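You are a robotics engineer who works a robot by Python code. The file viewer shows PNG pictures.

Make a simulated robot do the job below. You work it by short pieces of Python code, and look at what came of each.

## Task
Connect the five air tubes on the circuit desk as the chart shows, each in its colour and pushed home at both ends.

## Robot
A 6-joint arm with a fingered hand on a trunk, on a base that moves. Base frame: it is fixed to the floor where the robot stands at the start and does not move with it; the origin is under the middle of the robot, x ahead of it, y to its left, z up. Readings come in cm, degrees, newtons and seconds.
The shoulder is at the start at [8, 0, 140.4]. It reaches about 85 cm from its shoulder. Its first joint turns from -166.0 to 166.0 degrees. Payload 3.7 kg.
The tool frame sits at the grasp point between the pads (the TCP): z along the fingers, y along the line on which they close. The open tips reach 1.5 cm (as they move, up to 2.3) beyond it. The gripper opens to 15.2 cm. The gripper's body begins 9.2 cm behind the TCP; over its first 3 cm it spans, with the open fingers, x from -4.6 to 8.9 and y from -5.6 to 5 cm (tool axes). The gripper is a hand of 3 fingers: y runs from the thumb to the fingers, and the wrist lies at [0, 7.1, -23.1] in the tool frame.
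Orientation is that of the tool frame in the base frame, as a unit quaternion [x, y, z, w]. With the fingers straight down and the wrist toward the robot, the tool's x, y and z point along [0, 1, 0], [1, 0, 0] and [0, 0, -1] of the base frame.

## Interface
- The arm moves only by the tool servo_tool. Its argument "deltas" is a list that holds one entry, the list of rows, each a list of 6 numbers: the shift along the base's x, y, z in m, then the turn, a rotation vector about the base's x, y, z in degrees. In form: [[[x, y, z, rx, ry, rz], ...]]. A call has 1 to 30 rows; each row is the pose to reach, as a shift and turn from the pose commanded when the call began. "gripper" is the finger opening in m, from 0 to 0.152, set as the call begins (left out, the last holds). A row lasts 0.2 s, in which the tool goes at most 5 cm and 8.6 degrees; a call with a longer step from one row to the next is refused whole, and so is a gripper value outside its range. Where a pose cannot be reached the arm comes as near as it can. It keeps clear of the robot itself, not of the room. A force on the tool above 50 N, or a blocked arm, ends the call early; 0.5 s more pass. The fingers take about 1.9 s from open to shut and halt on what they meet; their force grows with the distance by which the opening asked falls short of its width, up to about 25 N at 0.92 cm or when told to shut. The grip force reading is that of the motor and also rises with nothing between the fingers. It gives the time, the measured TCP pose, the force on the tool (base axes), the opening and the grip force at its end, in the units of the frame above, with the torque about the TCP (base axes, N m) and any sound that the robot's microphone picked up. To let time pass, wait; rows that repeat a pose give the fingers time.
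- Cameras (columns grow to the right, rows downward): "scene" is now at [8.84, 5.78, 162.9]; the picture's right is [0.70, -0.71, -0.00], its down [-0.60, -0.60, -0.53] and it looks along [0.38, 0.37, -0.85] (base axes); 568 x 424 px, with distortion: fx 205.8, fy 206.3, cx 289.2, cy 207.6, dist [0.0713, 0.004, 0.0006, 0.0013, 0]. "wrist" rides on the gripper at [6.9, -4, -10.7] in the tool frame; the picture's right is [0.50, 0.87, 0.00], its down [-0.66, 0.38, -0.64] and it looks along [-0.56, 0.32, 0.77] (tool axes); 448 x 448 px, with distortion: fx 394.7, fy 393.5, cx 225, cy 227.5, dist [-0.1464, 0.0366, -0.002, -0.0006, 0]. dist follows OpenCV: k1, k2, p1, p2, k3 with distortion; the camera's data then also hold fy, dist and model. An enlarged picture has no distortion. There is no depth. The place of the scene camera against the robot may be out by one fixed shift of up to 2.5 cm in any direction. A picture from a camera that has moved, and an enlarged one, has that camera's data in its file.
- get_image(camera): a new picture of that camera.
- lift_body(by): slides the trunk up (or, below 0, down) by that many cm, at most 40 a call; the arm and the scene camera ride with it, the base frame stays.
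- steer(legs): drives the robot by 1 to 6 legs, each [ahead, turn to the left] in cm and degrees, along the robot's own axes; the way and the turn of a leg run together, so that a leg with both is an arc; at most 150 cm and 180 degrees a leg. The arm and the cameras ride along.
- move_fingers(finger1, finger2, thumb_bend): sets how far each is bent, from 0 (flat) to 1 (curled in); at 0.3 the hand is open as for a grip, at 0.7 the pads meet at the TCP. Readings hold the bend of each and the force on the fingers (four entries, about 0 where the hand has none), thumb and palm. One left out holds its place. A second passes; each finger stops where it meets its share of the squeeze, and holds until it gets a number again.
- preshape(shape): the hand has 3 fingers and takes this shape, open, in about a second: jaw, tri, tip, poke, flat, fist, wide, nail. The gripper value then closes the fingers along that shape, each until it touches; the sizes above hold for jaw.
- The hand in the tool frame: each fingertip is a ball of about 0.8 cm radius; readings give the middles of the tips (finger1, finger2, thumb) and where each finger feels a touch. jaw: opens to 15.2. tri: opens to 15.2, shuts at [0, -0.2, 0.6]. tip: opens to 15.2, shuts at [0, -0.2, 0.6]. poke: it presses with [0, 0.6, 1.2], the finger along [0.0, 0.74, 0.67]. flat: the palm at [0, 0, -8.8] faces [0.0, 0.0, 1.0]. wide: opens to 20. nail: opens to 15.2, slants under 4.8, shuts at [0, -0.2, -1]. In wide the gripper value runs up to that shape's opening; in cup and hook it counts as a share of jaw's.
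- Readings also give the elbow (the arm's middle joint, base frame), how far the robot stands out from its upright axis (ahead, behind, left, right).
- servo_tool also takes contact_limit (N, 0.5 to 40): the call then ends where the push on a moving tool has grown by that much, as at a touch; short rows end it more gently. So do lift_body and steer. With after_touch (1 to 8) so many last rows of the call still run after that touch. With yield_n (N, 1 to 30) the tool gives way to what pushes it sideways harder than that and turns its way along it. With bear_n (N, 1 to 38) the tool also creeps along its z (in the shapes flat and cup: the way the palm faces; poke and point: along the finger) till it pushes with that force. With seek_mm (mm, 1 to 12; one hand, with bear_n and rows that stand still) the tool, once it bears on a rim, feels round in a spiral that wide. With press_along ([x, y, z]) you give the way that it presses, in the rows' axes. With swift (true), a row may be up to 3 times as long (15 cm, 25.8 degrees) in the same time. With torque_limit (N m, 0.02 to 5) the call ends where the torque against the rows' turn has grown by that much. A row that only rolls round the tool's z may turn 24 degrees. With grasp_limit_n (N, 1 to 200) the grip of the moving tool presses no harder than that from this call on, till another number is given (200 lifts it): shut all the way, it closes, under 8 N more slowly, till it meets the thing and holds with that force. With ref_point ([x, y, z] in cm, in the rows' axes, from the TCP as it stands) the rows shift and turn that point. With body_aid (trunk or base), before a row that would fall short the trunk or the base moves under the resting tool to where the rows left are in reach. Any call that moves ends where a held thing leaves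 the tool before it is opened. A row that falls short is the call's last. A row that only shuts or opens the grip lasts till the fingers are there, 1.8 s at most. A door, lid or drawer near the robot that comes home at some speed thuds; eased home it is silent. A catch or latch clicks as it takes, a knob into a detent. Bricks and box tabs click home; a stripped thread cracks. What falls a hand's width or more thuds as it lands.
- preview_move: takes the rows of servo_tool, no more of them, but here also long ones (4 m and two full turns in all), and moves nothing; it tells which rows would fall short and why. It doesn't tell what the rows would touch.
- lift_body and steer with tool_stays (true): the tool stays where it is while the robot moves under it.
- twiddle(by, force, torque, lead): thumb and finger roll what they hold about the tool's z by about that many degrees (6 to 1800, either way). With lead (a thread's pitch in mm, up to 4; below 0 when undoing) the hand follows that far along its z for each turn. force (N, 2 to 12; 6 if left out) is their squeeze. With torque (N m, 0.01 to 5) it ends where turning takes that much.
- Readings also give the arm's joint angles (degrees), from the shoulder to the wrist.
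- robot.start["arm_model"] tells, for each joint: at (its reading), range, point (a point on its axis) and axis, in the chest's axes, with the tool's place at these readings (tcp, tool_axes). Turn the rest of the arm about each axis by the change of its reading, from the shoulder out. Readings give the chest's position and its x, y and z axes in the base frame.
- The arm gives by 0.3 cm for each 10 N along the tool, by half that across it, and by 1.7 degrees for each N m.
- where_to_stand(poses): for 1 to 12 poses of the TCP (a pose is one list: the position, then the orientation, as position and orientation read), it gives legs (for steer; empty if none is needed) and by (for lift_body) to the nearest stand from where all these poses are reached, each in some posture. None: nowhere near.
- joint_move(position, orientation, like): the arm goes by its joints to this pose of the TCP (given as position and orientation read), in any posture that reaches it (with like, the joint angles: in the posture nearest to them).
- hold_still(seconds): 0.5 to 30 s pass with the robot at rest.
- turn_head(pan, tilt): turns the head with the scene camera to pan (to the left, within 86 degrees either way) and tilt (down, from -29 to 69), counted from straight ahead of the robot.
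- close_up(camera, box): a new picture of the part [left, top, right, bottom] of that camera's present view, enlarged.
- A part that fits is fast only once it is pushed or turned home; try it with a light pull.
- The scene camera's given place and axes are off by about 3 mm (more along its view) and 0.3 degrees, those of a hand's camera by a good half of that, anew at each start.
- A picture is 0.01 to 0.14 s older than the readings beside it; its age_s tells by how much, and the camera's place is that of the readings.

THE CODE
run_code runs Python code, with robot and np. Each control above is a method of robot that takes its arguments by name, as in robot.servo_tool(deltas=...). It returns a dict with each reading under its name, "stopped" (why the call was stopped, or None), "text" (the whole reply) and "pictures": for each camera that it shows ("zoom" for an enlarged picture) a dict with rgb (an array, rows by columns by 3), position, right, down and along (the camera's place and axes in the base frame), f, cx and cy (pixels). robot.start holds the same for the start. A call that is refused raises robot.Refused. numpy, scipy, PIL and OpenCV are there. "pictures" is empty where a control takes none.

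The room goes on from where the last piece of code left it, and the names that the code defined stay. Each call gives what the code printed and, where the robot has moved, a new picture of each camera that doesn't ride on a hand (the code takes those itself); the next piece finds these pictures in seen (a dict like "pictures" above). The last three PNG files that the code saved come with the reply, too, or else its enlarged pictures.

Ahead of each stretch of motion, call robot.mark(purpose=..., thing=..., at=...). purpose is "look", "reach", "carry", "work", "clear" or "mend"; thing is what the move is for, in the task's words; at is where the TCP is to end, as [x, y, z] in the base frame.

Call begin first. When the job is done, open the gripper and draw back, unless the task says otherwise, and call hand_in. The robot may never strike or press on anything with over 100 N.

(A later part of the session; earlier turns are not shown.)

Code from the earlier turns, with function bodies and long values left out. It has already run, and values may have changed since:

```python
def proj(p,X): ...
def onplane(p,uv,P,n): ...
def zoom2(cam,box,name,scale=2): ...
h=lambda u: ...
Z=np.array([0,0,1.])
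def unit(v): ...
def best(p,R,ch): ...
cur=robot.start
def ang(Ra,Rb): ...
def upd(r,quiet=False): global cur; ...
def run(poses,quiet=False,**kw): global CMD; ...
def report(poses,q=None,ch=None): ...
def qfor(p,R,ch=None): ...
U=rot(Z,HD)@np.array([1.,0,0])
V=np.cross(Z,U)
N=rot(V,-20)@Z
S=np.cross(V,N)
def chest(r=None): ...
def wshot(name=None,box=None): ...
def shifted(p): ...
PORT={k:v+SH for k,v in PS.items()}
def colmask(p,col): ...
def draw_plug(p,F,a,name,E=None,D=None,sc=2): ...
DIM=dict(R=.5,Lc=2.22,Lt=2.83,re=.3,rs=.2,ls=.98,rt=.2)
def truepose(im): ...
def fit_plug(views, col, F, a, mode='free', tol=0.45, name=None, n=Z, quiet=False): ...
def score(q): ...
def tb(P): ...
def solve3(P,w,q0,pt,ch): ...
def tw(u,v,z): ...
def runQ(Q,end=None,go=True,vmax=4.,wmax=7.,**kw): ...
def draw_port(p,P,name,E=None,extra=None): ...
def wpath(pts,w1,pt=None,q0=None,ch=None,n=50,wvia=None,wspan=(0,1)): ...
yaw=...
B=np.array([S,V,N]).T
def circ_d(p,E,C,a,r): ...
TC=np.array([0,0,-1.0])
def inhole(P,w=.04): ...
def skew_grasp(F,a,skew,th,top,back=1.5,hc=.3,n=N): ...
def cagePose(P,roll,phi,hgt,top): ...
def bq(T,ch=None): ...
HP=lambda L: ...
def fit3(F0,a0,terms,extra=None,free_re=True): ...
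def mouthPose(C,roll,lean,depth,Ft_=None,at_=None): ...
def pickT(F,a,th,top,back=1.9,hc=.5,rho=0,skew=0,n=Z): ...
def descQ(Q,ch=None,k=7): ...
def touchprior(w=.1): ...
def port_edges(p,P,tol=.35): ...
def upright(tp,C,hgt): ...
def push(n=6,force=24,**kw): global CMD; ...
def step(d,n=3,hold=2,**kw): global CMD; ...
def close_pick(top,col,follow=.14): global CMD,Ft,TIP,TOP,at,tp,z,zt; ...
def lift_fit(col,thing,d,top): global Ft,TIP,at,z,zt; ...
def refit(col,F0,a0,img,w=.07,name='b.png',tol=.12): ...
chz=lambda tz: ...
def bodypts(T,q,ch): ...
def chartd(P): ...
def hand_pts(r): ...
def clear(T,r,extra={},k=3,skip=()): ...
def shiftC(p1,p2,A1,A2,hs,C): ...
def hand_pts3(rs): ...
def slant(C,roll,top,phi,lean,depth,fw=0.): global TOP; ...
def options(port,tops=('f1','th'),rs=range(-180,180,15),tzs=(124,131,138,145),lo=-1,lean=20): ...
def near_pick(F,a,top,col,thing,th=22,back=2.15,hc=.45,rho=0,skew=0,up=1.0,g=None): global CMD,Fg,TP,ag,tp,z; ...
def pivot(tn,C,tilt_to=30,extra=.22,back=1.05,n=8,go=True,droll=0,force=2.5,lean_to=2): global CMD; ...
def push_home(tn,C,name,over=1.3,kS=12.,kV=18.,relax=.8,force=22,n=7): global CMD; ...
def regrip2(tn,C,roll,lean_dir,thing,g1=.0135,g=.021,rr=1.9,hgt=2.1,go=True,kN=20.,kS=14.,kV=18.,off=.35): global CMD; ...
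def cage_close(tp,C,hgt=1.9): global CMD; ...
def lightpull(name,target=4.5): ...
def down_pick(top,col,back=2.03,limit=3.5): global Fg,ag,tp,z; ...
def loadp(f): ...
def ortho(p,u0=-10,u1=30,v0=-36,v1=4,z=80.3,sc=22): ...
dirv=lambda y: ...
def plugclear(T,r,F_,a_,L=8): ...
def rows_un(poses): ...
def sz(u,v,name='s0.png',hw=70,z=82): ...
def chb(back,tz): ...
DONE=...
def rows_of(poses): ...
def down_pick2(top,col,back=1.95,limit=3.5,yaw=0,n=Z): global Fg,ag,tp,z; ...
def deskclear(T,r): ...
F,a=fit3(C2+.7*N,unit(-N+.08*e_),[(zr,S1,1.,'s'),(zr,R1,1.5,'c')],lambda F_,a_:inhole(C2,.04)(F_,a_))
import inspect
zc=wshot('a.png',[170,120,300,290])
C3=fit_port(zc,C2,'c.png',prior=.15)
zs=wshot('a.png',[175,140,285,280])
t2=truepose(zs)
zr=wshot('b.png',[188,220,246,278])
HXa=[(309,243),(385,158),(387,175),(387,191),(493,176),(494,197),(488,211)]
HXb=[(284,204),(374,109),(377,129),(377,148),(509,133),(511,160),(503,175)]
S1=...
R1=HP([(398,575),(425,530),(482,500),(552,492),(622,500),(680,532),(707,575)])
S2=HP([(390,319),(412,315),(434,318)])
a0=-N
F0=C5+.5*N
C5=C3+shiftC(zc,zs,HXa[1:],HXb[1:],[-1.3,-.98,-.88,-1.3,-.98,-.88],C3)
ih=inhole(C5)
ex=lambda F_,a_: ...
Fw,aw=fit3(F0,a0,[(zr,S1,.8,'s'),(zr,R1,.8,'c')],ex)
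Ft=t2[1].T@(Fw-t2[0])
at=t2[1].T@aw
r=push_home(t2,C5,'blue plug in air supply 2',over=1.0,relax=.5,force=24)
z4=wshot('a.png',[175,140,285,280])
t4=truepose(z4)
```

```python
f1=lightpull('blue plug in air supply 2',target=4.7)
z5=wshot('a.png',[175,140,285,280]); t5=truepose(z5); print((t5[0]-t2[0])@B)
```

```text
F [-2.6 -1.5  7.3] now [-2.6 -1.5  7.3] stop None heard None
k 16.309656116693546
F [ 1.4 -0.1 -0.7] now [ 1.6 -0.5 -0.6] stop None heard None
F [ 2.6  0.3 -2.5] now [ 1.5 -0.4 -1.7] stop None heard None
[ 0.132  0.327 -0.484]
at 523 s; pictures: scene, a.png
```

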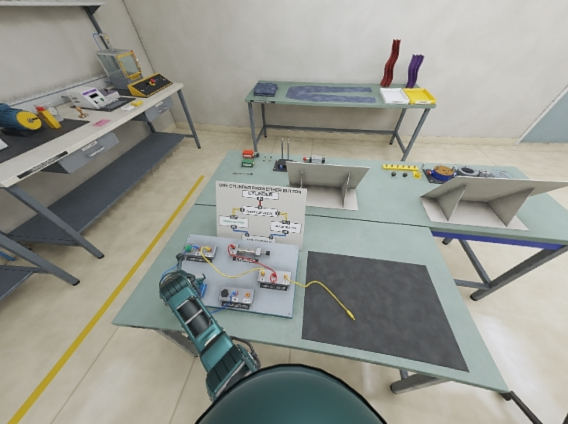

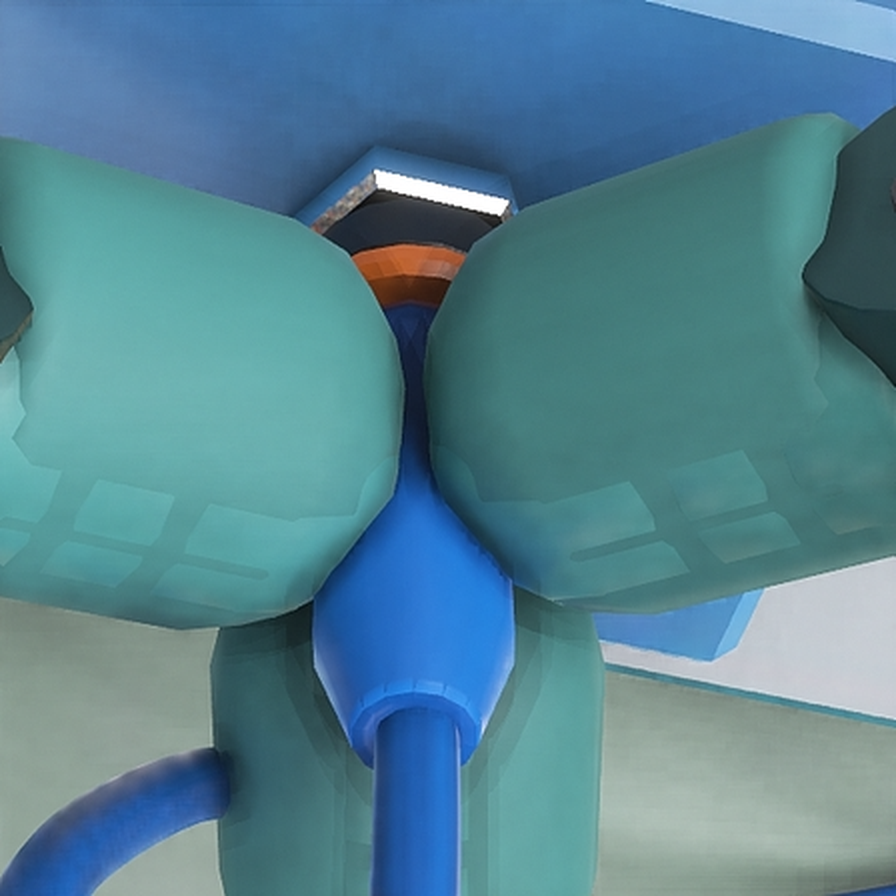

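```python
step(.25*N,2,2)
z5=wshot('a.png',[175,140,285,280]); t5=truepose(z5); print((t5[0]-t2[0])@B)
zz=sz(3,-21,'b.png',hw=12,z=80.6) if True else None
```

```text
F [ 2.   0.9 -5.4] now [ 2.4  2.2 -4.2] stop None heard None
[ 0.162  0.218 -0.439]
at 524 s; pictures: scene, a.png, b.png
```

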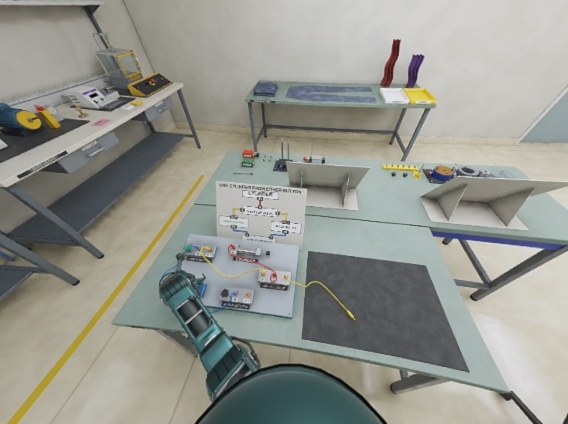

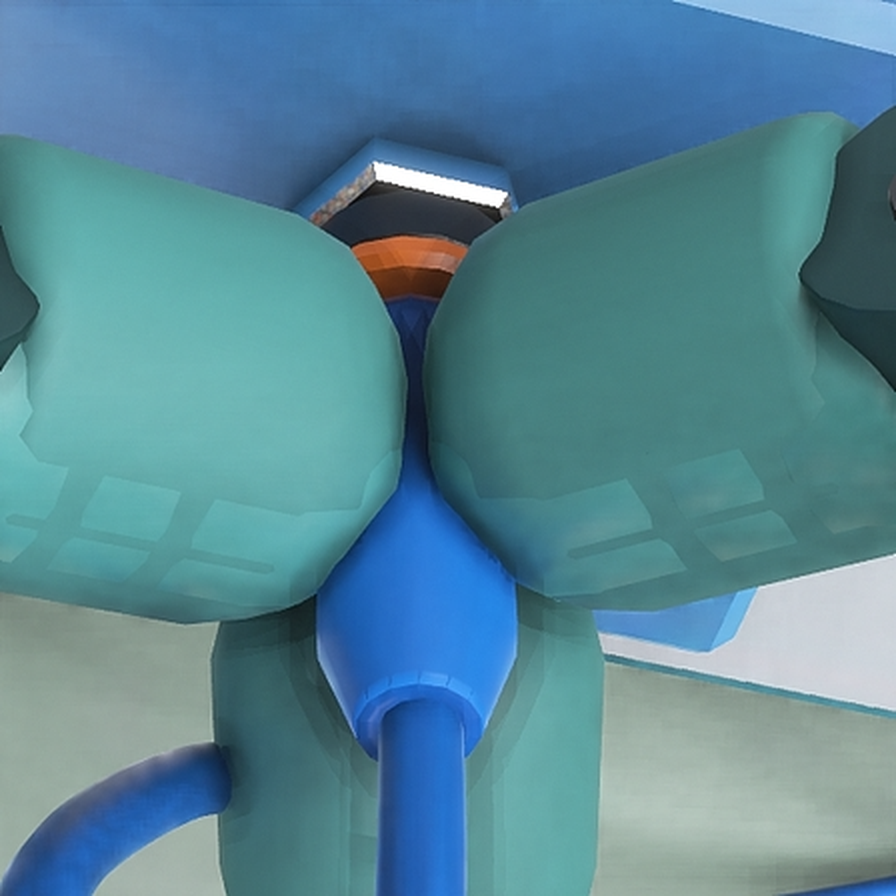

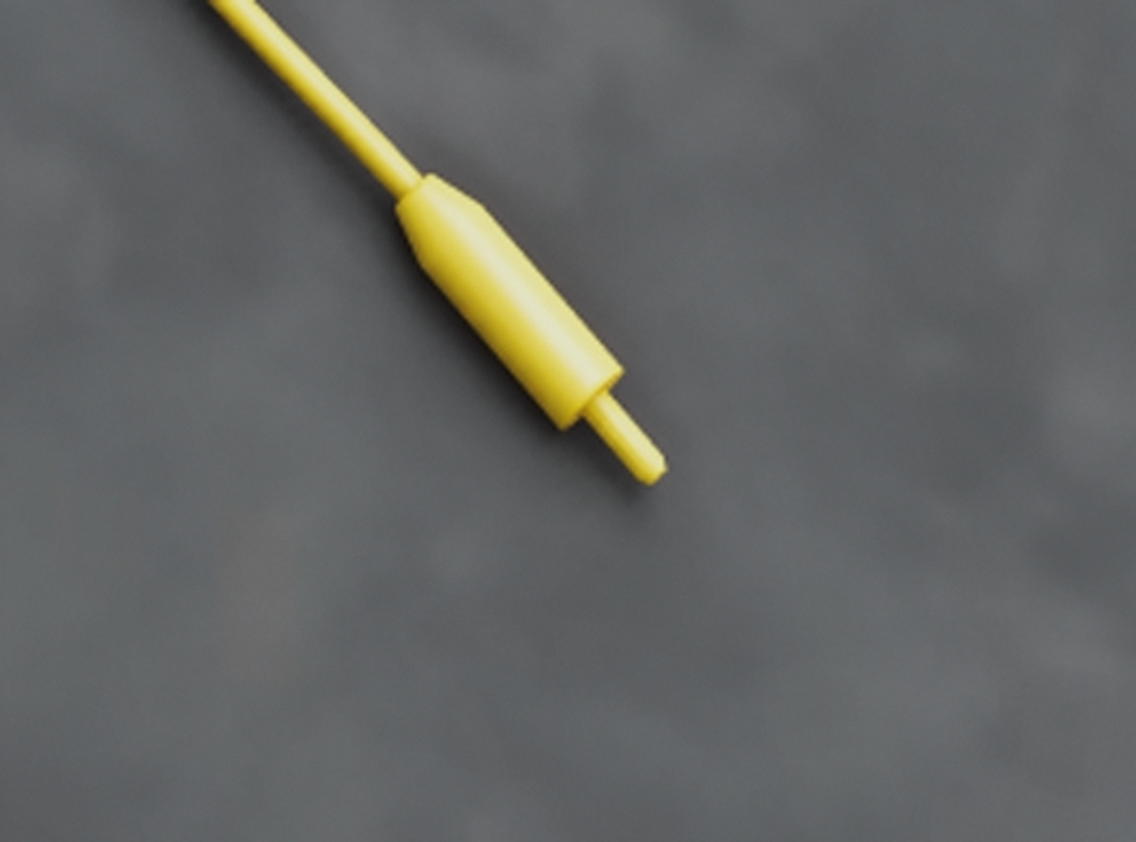

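```python
DONE.append('s2')
print(zz['rgb'].shape)
```

```text
(421, 568, 3)
at 524 s; pictures: none, as the robot has not moved
```

```python
zq=shifted(zz)
Pf=onplane(zq,h((590,395)),np.array([0,0,80.67]),Z);Pr=onplane(zq,h((415,190)),np.array([0,0,80.67]),Z)
a=unit(Pf-Pr);print(tb(Pf),tb(Pr),np.linalg.norm(Pf-Pr),np.degrees(np.arctan2(a@V,a@U)))
F,a=fit_plug([zq],'yellow',Pf,a,'flat',.5,'b.png');yaw=np.degrees(np.arctan2(a@V,a@U));print(tb(F),yaw)
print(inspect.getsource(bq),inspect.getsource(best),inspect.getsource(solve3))
for th in (18,22,26):
  for sk in (-10,0,10):
    T=pickT(F,a,th,'f1',1.9,.45,0,sk)
    print(th,sk,[ (tz,bq(T,chz(tz)) ) for tz in (130,135,139.7,145)])
```

```text
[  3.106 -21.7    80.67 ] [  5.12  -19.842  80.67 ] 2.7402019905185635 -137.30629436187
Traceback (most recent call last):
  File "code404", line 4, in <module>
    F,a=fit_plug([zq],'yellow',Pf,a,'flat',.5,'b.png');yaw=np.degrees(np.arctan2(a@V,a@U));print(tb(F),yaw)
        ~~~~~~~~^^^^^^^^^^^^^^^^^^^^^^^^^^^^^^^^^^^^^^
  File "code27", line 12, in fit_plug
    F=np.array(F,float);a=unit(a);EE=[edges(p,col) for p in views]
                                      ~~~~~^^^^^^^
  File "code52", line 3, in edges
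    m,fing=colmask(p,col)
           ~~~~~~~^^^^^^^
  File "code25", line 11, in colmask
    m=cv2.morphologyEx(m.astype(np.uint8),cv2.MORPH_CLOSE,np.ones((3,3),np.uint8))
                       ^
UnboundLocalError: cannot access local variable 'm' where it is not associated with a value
at 524 s; pictures: none, as the robot has not moved
```

```python
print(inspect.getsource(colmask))
F=Pf;yaw=-137.3;a=dirv(yaw)
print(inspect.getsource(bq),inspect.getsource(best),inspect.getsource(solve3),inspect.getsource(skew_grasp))
for th in (18,22,26):
  for sk in (-10,0,10):
    T=pickT(F,a,th,'f1',1.9,.45,0,sk)
    print(th,sk,[ (tz,bq(T,chz(tz)) ) for tz in (130,135,139.7,145)])
```

```text
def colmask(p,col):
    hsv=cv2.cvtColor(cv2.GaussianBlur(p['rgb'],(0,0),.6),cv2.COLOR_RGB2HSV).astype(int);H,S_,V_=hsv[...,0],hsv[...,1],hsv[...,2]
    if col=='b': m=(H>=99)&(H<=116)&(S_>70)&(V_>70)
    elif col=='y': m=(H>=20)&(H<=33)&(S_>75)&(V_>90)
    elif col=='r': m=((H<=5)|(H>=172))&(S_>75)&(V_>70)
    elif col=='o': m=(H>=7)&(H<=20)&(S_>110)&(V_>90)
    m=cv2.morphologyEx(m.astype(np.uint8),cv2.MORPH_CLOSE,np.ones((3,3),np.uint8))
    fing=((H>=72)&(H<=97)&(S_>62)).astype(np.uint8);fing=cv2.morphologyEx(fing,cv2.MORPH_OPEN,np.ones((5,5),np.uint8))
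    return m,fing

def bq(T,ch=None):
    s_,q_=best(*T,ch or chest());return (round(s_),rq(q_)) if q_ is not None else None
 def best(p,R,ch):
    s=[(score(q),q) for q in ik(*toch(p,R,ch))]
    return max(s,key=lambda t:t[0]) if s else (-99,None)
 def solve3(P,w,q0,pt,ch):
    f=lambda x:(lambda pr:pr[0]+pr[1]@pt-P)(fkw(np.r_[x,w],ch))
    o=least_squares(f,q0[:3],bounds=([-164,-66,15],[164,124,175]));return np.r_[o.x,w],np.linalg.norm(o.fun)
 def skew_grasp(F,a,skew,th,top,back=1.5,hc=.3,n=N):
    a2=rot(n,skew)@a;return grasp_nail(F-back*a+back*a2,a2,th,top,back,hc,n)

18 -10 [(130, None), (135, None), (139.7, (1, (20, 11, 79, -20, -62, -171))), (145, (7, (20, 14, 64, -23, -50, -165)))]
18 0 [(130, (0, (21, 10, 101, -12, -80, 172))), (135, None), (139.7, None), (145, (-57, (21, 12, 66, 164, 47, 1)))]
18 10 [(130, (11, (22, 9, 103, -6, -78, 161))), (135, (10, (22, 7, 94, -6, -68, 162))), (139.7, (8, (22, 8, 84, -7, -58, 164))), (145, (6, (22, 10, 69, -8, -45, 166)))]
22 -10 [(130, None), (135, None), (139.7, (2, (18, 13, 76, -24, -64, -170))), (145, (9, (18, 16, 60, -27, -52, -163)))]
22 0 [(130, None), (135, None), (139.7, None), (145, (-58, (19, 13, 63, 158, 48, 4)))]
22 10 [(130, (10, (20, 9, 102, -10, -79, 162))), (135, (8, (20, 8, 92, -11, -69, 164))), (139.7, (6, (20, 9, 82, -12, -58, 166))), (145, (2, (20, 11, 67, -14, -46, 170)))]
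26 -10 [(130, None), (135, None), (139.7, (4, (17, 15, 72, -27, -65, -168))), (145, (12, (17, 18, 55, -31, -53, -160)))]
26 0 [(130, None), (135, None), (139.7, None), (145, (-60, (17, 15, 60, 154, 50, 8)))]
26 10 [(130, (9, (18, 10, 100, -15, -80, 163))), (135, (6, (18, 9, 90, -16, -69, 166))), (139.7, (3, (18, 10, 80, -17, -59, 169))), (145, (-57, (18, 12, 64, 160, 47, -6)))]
at 524 s; pictures: none, as the robot has not moved
```

```python
F,a=fit_plug([zq],'y',Pf,a,'flat',.5,'b.png');yaw=np.degrees(np.arctan2(a@V,a@U));print(tb(F),yaw)
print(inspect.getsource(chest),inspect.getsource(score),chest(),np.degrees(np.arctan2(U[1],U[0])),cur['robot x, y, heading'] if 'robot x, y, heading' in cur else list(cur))
Ft0,at0=np.array([.44,.135,0]),unit([.765,.435,.475]);TOP='f1'
Cb=PORT['bOUT']+.18*N
c0_,h0_=chest()
for dth in (0,15,30):
  for fwd in (0,3):
    for tz in (130,135,139.7):
        hh_=h0_+dth;c_=np.r_[c0_[:2]+fwd*np.array([np.cos(np.radians(hh_)),np.sin(np.radians(hh_))]),tz];ch=(c_,hh_)
        print(dth,fwd,tz,bq(pickT(F,a,20,'f1',1.9,.45,0,3),ch),bq(mouthPose(Cb,-67,20.5,0,Ft0,at0),ch),bq(mouthPose(Cb,-67,2,.4,Ft0,at0),ch),bq(cagePose(Cb,-70,0,1.9,'f1'),ch))
```

```text
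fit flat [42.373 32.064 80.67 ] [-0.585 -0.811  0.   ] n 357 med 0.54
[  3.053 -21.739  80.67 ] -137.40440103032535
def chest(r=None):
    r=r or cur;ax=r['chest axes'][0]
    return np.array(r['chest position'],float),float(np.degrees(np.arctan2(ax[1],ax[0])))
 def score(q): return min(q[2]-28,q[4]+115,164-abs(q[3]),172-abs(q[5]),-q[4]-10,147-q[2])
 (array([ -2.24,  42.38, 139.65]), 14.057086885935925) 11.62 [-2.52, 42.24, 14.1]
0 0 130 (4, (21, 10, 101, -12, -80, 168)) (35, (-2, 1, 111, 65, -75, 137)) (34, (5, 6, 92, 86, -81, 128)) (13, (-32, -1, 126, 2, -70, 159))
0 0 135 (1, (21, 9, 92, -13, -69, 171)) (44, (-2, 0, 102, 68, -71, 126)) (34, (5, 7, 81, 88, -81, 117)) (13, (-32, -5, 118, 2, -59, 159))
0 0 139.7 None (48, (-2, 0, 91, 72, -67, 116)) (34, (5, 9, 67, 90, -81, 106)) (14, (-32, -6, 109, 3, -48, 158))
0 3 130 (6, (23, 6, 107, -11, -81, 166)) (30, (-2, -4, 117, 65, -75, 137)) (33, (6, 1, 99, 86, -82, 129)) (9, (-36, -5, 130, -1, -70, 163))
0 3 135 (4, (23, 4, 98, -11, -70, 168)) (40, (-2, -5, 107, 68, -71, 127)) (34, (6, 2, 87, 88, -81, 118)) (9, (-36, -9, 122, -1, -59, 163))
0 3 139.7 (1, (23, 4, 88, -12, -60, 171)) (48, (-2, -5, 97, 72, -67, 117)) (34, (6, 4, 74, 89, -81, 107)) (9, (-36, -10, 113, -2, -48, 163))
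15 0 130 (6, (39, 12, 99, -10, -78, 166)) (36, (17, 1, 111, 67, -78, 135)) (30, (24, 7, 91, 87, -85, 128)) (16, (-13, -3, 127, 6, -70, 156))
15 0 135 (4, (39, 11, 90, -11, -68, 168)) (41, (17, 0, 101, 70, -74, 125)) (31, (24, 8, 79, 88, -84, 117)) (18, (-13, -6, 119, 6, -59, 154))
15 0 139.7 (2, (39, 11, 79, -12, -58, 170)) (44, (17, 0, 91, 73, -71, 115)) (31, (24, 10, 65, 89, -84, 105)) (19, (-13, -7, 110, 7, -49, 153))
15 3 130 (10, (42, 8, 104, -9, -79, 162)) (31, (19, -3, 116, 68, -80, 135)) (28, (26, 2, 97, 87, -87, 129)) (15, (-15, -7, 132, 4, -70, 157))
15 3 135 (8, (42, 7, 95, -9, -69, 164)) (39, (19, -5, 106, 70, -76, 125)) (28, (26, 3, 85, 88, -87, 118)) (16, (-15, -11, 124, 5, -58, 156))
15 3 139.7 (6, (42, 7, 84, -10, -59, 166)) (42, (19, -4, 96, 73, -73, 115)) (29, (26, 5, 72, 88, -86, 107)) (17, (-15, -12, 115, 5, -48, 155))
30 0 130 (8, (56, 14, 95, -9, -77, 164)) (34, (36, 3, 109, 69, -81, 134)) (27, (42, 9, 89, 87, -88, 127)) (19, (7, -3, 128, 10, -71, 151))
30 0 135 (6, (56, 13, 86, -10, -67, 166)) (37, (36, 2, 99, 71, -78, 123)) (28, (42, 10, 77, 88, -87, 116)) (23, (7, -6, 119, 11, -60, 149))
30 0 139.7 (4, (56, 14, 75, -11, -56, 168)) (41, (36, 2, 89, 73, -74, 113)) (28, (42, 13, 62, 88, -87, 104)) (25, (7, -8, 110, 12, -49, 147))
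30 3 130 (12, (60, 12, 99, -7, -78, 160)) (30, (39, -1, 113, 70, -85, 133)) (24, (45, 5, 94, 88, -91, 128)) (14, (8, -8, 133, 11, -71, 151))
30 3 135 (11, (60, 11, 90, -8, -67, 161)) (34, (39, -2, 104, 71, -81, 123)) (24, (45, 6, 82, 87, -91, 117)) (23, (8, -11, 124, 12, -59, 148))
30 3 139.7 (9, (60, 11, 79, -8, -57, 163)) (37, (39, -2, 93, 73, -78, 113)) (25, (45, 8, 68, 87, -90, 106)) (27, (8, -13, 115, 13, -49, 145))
at 524 s; pictures: b.png
```

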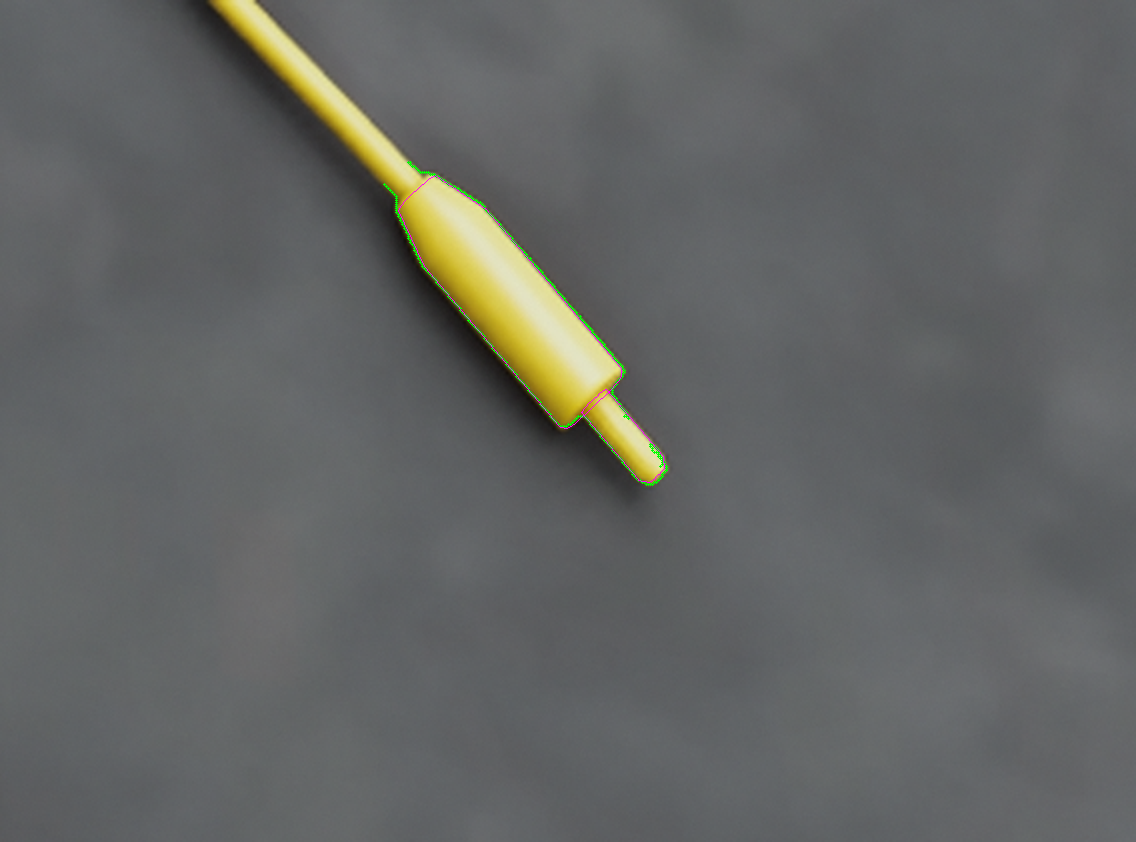

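```python
p1=zoom2('scene',[90,260,310,424],'a.png');p2=zoom2('scene',[310,260,530,424],'b.png')
print(p1['rgb'].shape,cur['stands_out'] if 'stands_out' in cur else [k for k in cur])
print(tb(np.r_[chest()[0]]))
```

```text
(421, 568, 3) ['stopped', 'text', 'time', 'position', 'orientation', 'wrist_force', 'mean force', 'moment', 'finger_gap', 'grasp_force', 'shape', 'bend', 'finger forces', 'fingertips', 'touch', 'joint angles', 'elbow', "joints allow a turn about the tool's z of", 'trunk travel left (down, up)', 'robot x, y, heading', 'stands out', 'chest position', 'chest axes', 'head pan, tilt', 'pictures']
[-38.568  -2.649 139.65 ]
at 524 s; pictures: a.png, b.png
```

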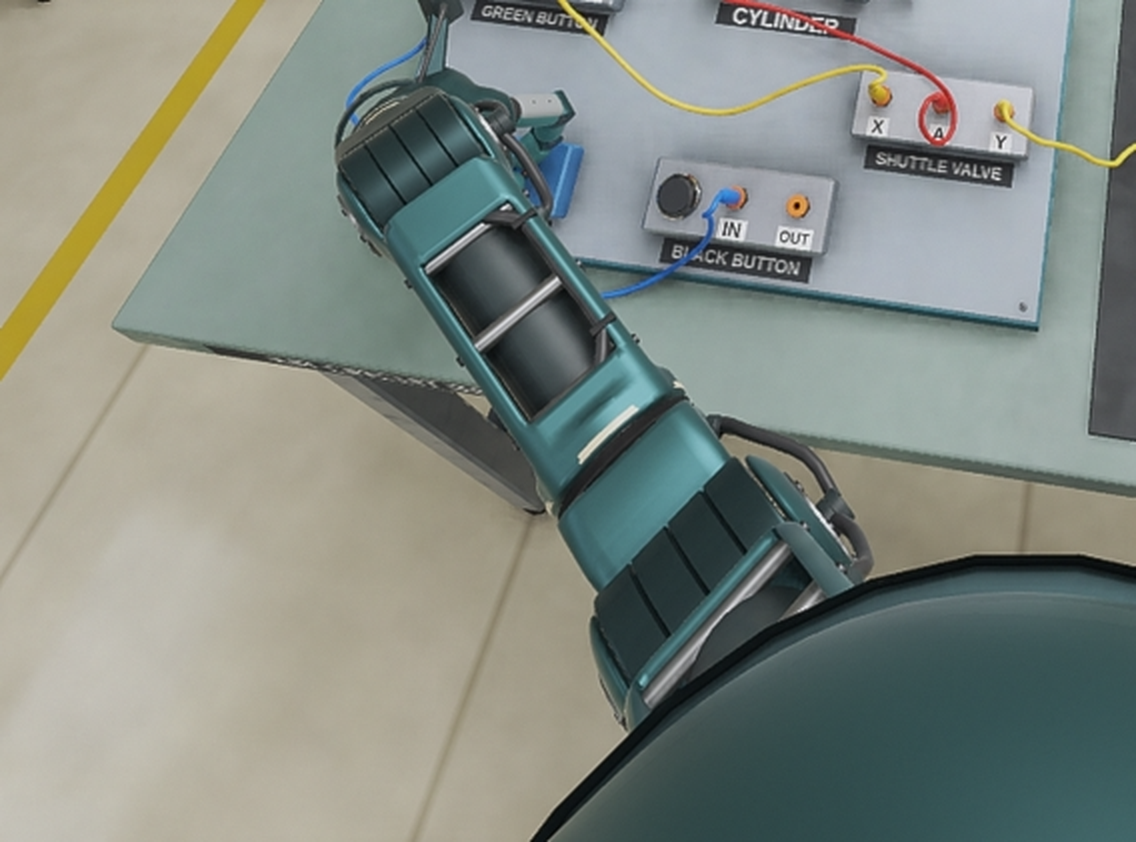

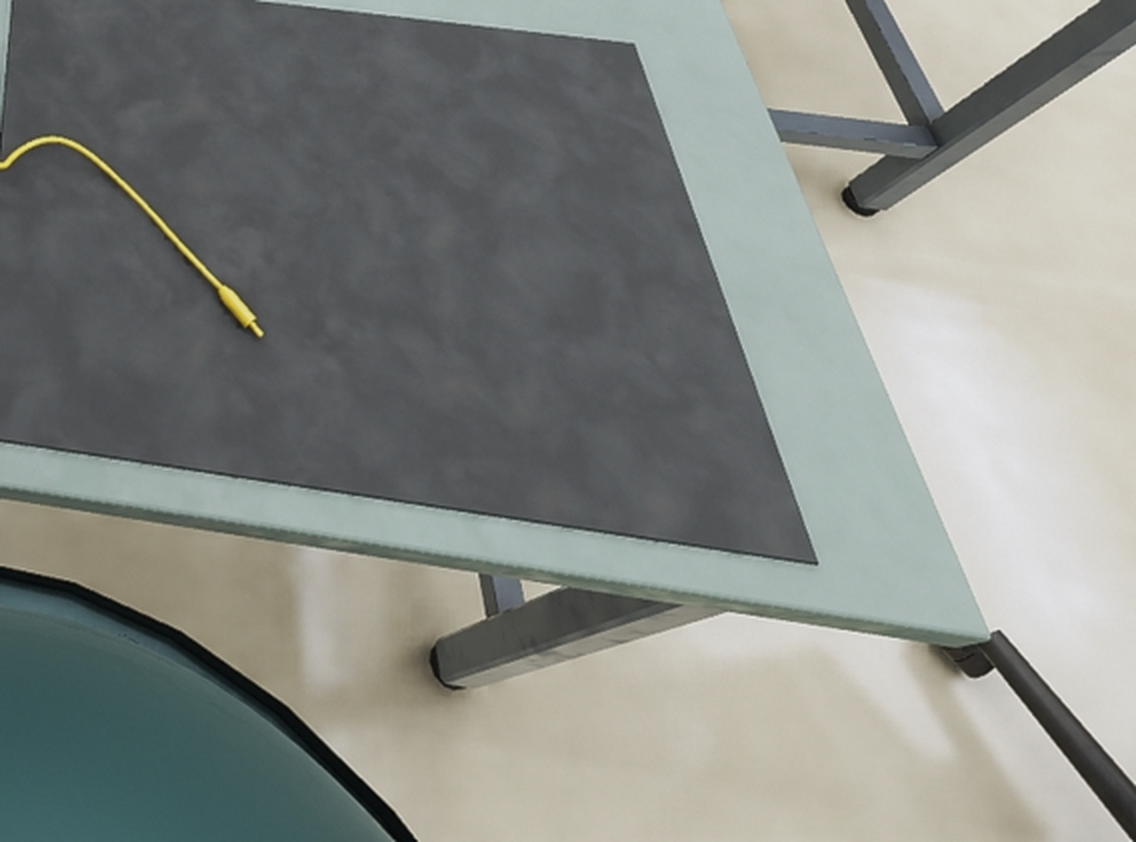

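```python
CMD=(t5[0]+.2*N-.15*S,t5[1])
path=[(t5[0]+x*N,t5[1]) for x in (-.1,.05,.5,1.5,3.2,5.2,6.8,7.5)]
report(path)
robot.mark(purpose='clear',thing='blue plug in air supply 2',at=[float(x) for x in path[-1][0]])
r=run(path,gripper=0.0215)
w=wshot('a.png');print(cur.get('heard'))
```

```text
8 rows; qmin [-55.  20.  75.  -0. -65. 152.] qmax [-52.  21.  92.   3. -48. 155.] end [-55.  20.  92.  -0. -65. 155.] maxstep 4.4
t 525.6 stop None p [27.75, 90.49, 94.75] F [0.4, 0.6, 0.3] M [0.02, -0.01, 0.0] gap 2.21 grip 0.0 q [-54.7, 20.3, 0.0, 92.8, -0.2, -64.9, 155.4]
   tips [[1.74, 1.03, -0.97], [-1.69, 0.9, -0.95], [0.0, -1.92, -1.04]] ff [0.0, 0.1, 0.0, 0.0, 0.0, 0.0] bend [0.7, 0.7, 0.56] chest [-2.33, 42.16, 139.6]
   >> joints allow a turn about the tool's z of: [10.0, -100.0]
None
at 526 s; pictures: scene, a.png
```

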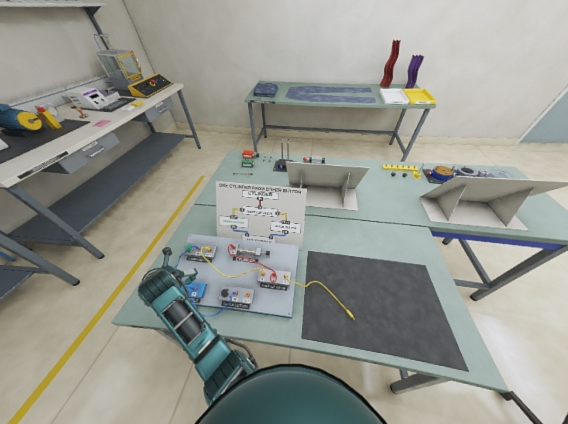

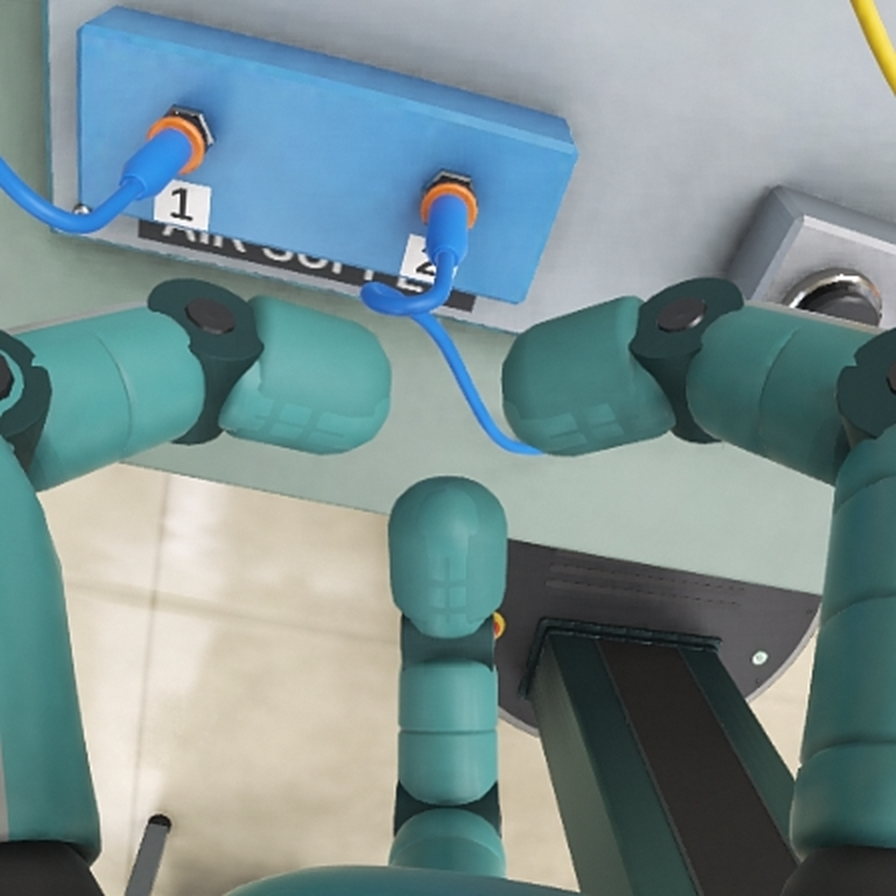

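```python
robot.mark(purpose='reach',thing='free end of the second yellow tube',at=[float(x) for x in pickT(F,a,21,'f1',1.9,.45)[0]])
r=upd(robot.steer(legs=[[3.5,27]],tool_stays=True));CMD=None
print(chest(),tb(chest()[0]),r['stopped'])
for th in (20,22):
  for sk in (0,3): print(th,sk,bq(pickT(F,a,th,'f1',1.9,.45,0,sk)),bq((lambda T:(T[0]+5*Z,T[1]))(pickT(F,a,th,'f1',1.9,.45,0,sk))))
TH=pickT(F,a,21,'f1',1.9,.45);TH=(TH[0]+5*Z,TH[1]);q1=qfor(*TH)
pts=[tw(-1.5,33,98),tw(-2,18,98),tw(-1,0,96),tw(3,-14,91.5),TH[0]+TH[1]@TC]
Q=wpath(pts,q1[3:],pt=TC);descQ(Q)
path=runQ(Q,end=TH,go=False);print(len(path))
```

```text
t 530.4 stop None p [27.62, 90.71, 94.62] F [0.3, -0.4, 0.9] M [0.03, -0.02, 0.02] gap 2.21 grip 0.0 q [-26.7, 12.2, 0.0, 104.8, 0.7, -69.0, 154.3]
   tips [[1.74, 1.03, -0.97], [-1.69, 0.9, -0.95], [0.0, -1.92, -1.04]] ff [0.1, 0.0, 0.0, 0.0, 0.1, 0.0] bend [0.7, 0.7, 0.56] chest [0.7, 43.73, 139.73]
(array([  0.7 ,  43.73, 139.73]), 41.38373579341824) [-35.417  -1.919 139.73 ] None
20 0 (4, (56, 9, 81, -11, -58, 168)) (6, (56, 9, 92, -10, -69, 166))
20 3 (8, (56, 9, 82, -9, -58, 164)) (10, (56, 8, 93, -8, -69, 162))
22 0 (3, (55, 10, 80, -14, -59, 169)) (5, (55, 9, 92, -12, -69, 167))
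22 3 (7, (55, 9, 81, -12, -58, 165)) (9, (55, 9, 92, -10, -69, 163))
(-27, 12, 105, 1, -69, 154) plug [ 0.4 38.7 94.5] yaw 1 g(fwd,lat,up) [ 0.94  0.24 -0.24] wrist [ -9.  32. 116.] low z 94.5
(-23, -2, 125, -1, -69, 156) plug [-1.4 30.6 96.9] yaw 8 g(fwd,lat,up) [ 0.91  0.35 -0.21] wrist [-13.  23. 117.] low z 96.7
(-12, -14, 137, -3, -69, 158) plug [-1.5 19.6 96.9] yaw -7 g(fwd,lat,up) [ 0.91  0.34 -0.22] wrist [-14.  15. 117.] low z 96.7
(6, -21, 141, -5, -69, 160) plug [-1.4  8.2 96.2] yaw -31 g(fwd,lat,up) [ 0.92  0.3  -0.23] wrist [-14.   8. 117.] low z 96.0
(27, -18, 136, -7, -69, 162) plug [-0.2 -2.8 94.4] yaw -61 g(fwd,lat,up) [ 0.93  0.27 -0.25] wrist [-11.   3. 115.] low z 94.3
(44, -7, 120, -10, -69, 165) plug [  2.7 -12.7  91.2] yaw -90 g(fwd,lat,up) [ 0.94  0.21 -0.28] wrist [ -4.  -4. 113.] low z 91.1
(55, 9, 92, -11, -69, 166) plug [  3.8 -21.2  85.3] yaw -135 g(fwd,lat,up) [ 0.93  0.01 -0.37] wrist [  3. -13. 108.] low z 85.4
21 rows; qmin [-26. -21.  92. -11. -69. 154.] qmax [ 55.  11. 141.   1. -69. 166.] end [ 55.   9.  92. -11. -69. 166.] maxstep 9.1
every row is in reach
fingertips at the last pose, as now bent (base frame): [[42.0, 31.6, 87.1], [42.2, 34.8, 86.1], [44.9, 32.8, 86.1]]
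21
at 530 s; pictures: scene
```

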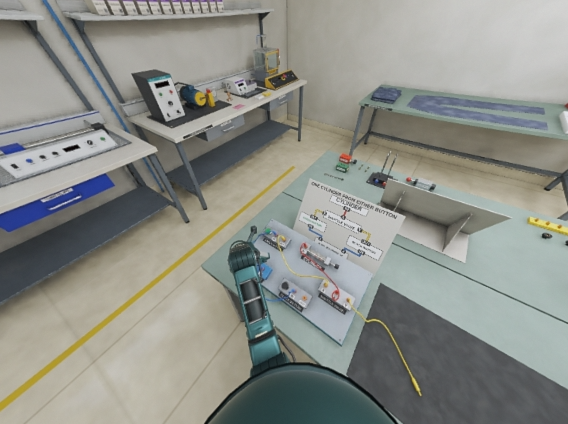

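```python
pts=[tw(.5,33,98),tw(1.2,18,99.3),tw(1.8,2,98),tw(3.5,-13,92),TH[0]+TH[1]@TC]
Q=wpath(pts,q1[3:],pt=TC)
robot.mark(purpose='reach',thing='free end of the second yellow tube',at=[float(x) for x in TH[0]-5*Z])
r=runQ(Q,end=TH,gripper=.0195)
w=wshot('a.png');tp=truepose(w);uv=proj(w,[F-.9*a])[0];z=wshot(None,[int(uv[0]-50),int(uv[1]-50),int(uv[0]+50),int(uv[1]+50)])
Fg,ag=fit_plug([z],'y',F,a,'flat',.8,'b.png');print('shift',Fg-F,'yaw',np.degrees(np.arctan2(ag@V,ag@U)))
```

```text
20 rows; qmin [-26. -16.  92. -11. -69. 154.] qmax [ 55.  11. 140.   1. -69. 166.] end [ 55.   9.  92. -11. -69. 166.] maxstep 9.0
t 534.8 stop None p [42.81, 32.72, 85.49] F [-0.4, -0.1, 0.2] M [0.04, -0.02, 0.03] gap 1.93 grip 0.0 q [55.6, 8.9, 0.0, 92.3, -11.3, -69.2, 165.9]
   tips [[1.41, 0.82, -0.99], [-1.56, 0.96, -1.0], [-0.07, -1.83, -1.04]] ff [0.0, 0.1, 0.0, 0.1, 0.0, 0.1] bend [0.71, 0.71, 0.57] chest [0.71, 43.7, 139.73]
   >> joints allow a turn about the tool's z of: [0.0, -100.0]
fit flat [42.277 32.093 80.67 ] [-0.583 -0.812  0.   ] n 445 med 1.1
shift [-0.096  0.029  0.   ] yaw -137.3022141062455
at 535 s; pictures: scene, a.png, b.png
```

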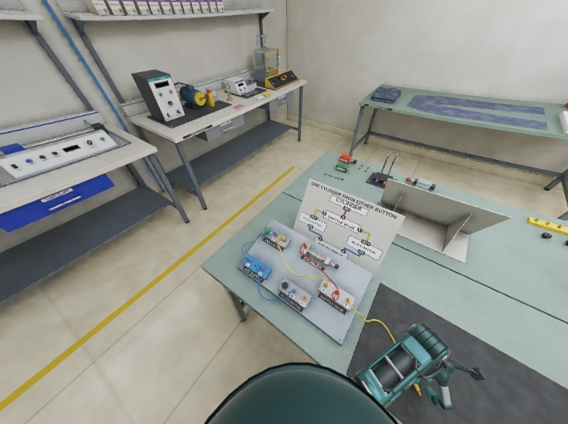

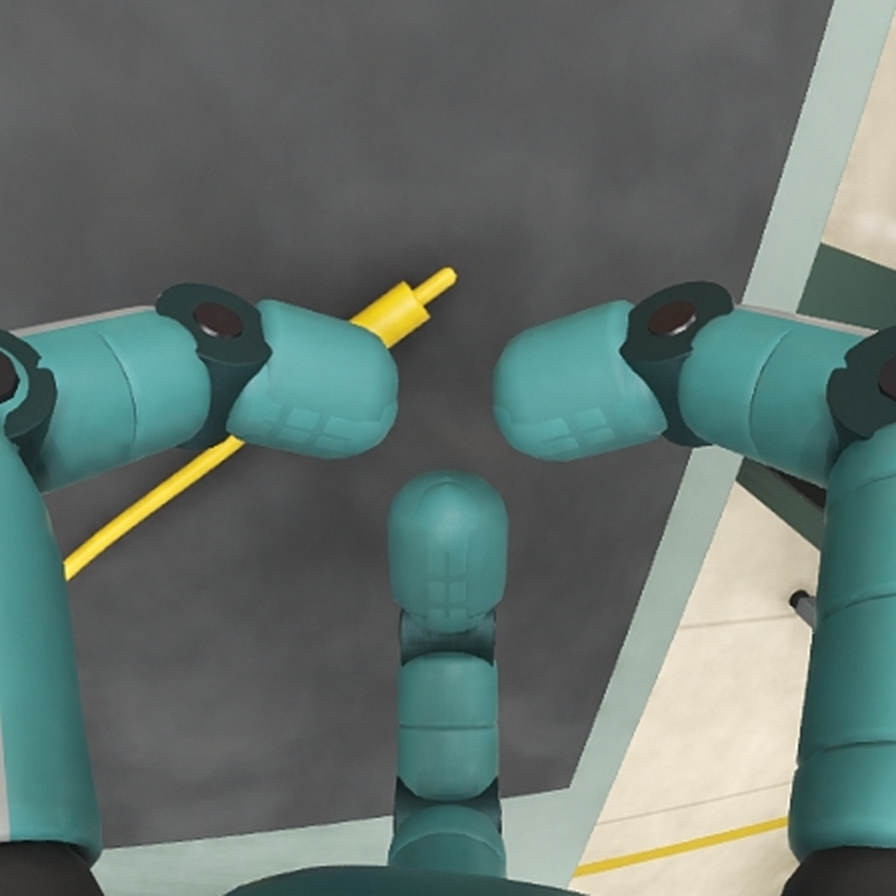

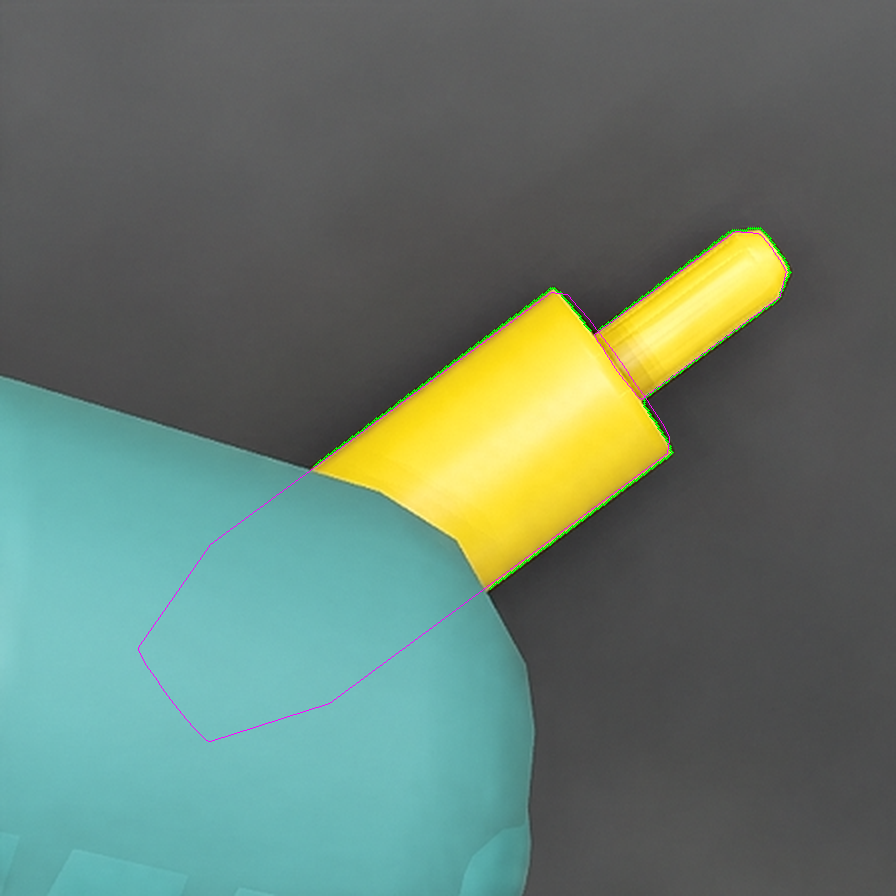

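```python
near_pick(Fg,ag,'f1','y','free end of the second yellow tube',th=21,back=1.9,rho=1.5,g=.0165)
```

```text
t 536.2 stop None p [42.77, 32.79, 81.54] F [0.2, -0.5, 0.2] M [-0.03, -0.01, 0.03] gap 1.69 grip 0.1 q [55.3, 8.0, 0.0, 84.6, -12.6, -59.5, 168.4]
   tips [[1.4, 0.82, -0.97], [-1.44, 0.81, -1.02], [-0.01, -1.6, -1.0]] ff [0.1, 0.1, 0.0, 0.0, 0.0, 0.0] bend [0.72, 0.72, 0.58] chest [0.68, 43.7, 139.73]
   >> joints allow a turn about the tool's z of: [0.0, -160.0]
fit flat [42.236 32.115 80.67 ] [-0.571 -0.821  0.   ] n 437 med 0.68
shift [-0.04   0.022  0.   ] yaw -136.4466424175212 pose err [-0.084  0.022  0.062]
tips [[0.26, -0.06, 2.3], [-2.08, -1.43, 1.43], [-2.0, 1.38, 1.49]]
at 536 s; pictures: scene, a.png, b.png
```

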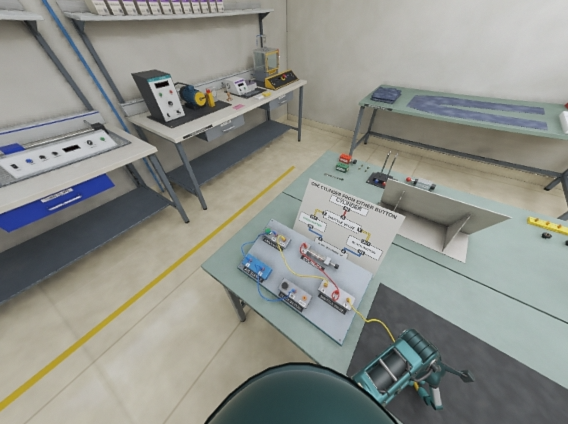

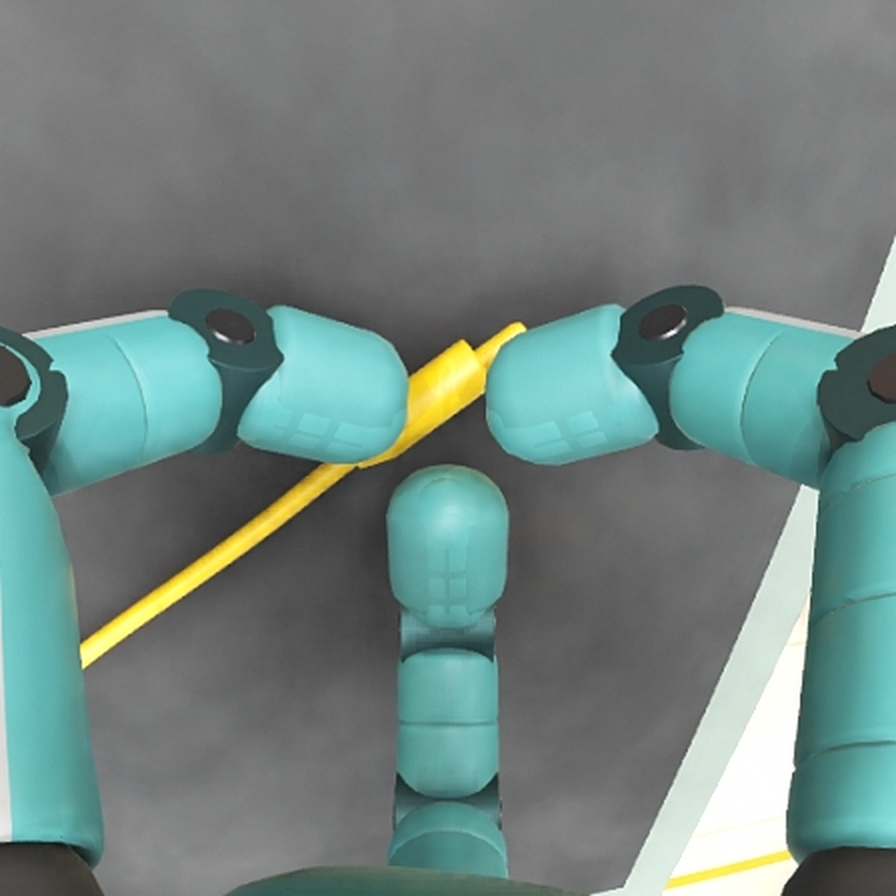

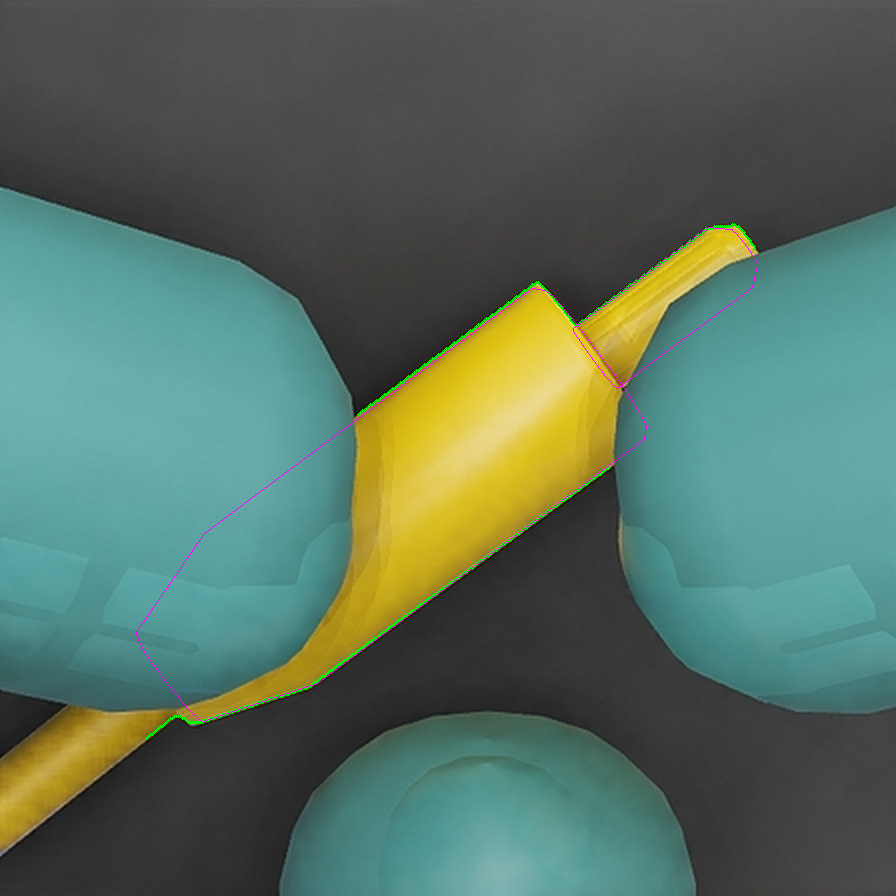

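```python
down_pick2('f1','y',back=1.95,yaw=2)
```

```text
correct [-0.03 -0.09  0.  ]
t 538.2 stop stopped in row 7: the force on the tool changed by as much as was asked; the commanded pose now lies on the row's line, as far along as the tool got p [42.8, 32.74, 80.56] F [0.1, 0.2, 1.1] M [0.03, -0.01, -0.03] gap 1.7 grip 0.1 q [55.8, 7.8, 0.0, 83.0, -11.3, -57.1, 166.3]
   tips [[1.4, 0.82, -0.97], [-1.44, 0.81, -1.02], [-0.01, -1.6, -1.0]] ff [0.0, 1.8, 0.0, 0.1, 0.0, 0.0] bend [0.72, 0.72, 0.58] chest [0.66, 43.73, 139.73]
   >> touch: [-, [-1.88, 0.52, -0.25], -]
   >> joints allow a turn about the tool's z of: [0.0, -150.0]
   >> stopped in row 7: the force on the tool changed by as much as was asked; the commanded pose now lies on the row's line, as far along as the tool got
fit flat [42.358 32.071 80.67 ] [-0.545 -0.838  0.   ] n 359 med 0.98
shift [ 0.122 -0.044  0.   ]
tips [[0.36, -0.09, 1.4], [-1.98, -1.44, 0.53], [-1.9, 1.36, 0.6]]
at 538 s; pictures: scene, a.png, b.png
```

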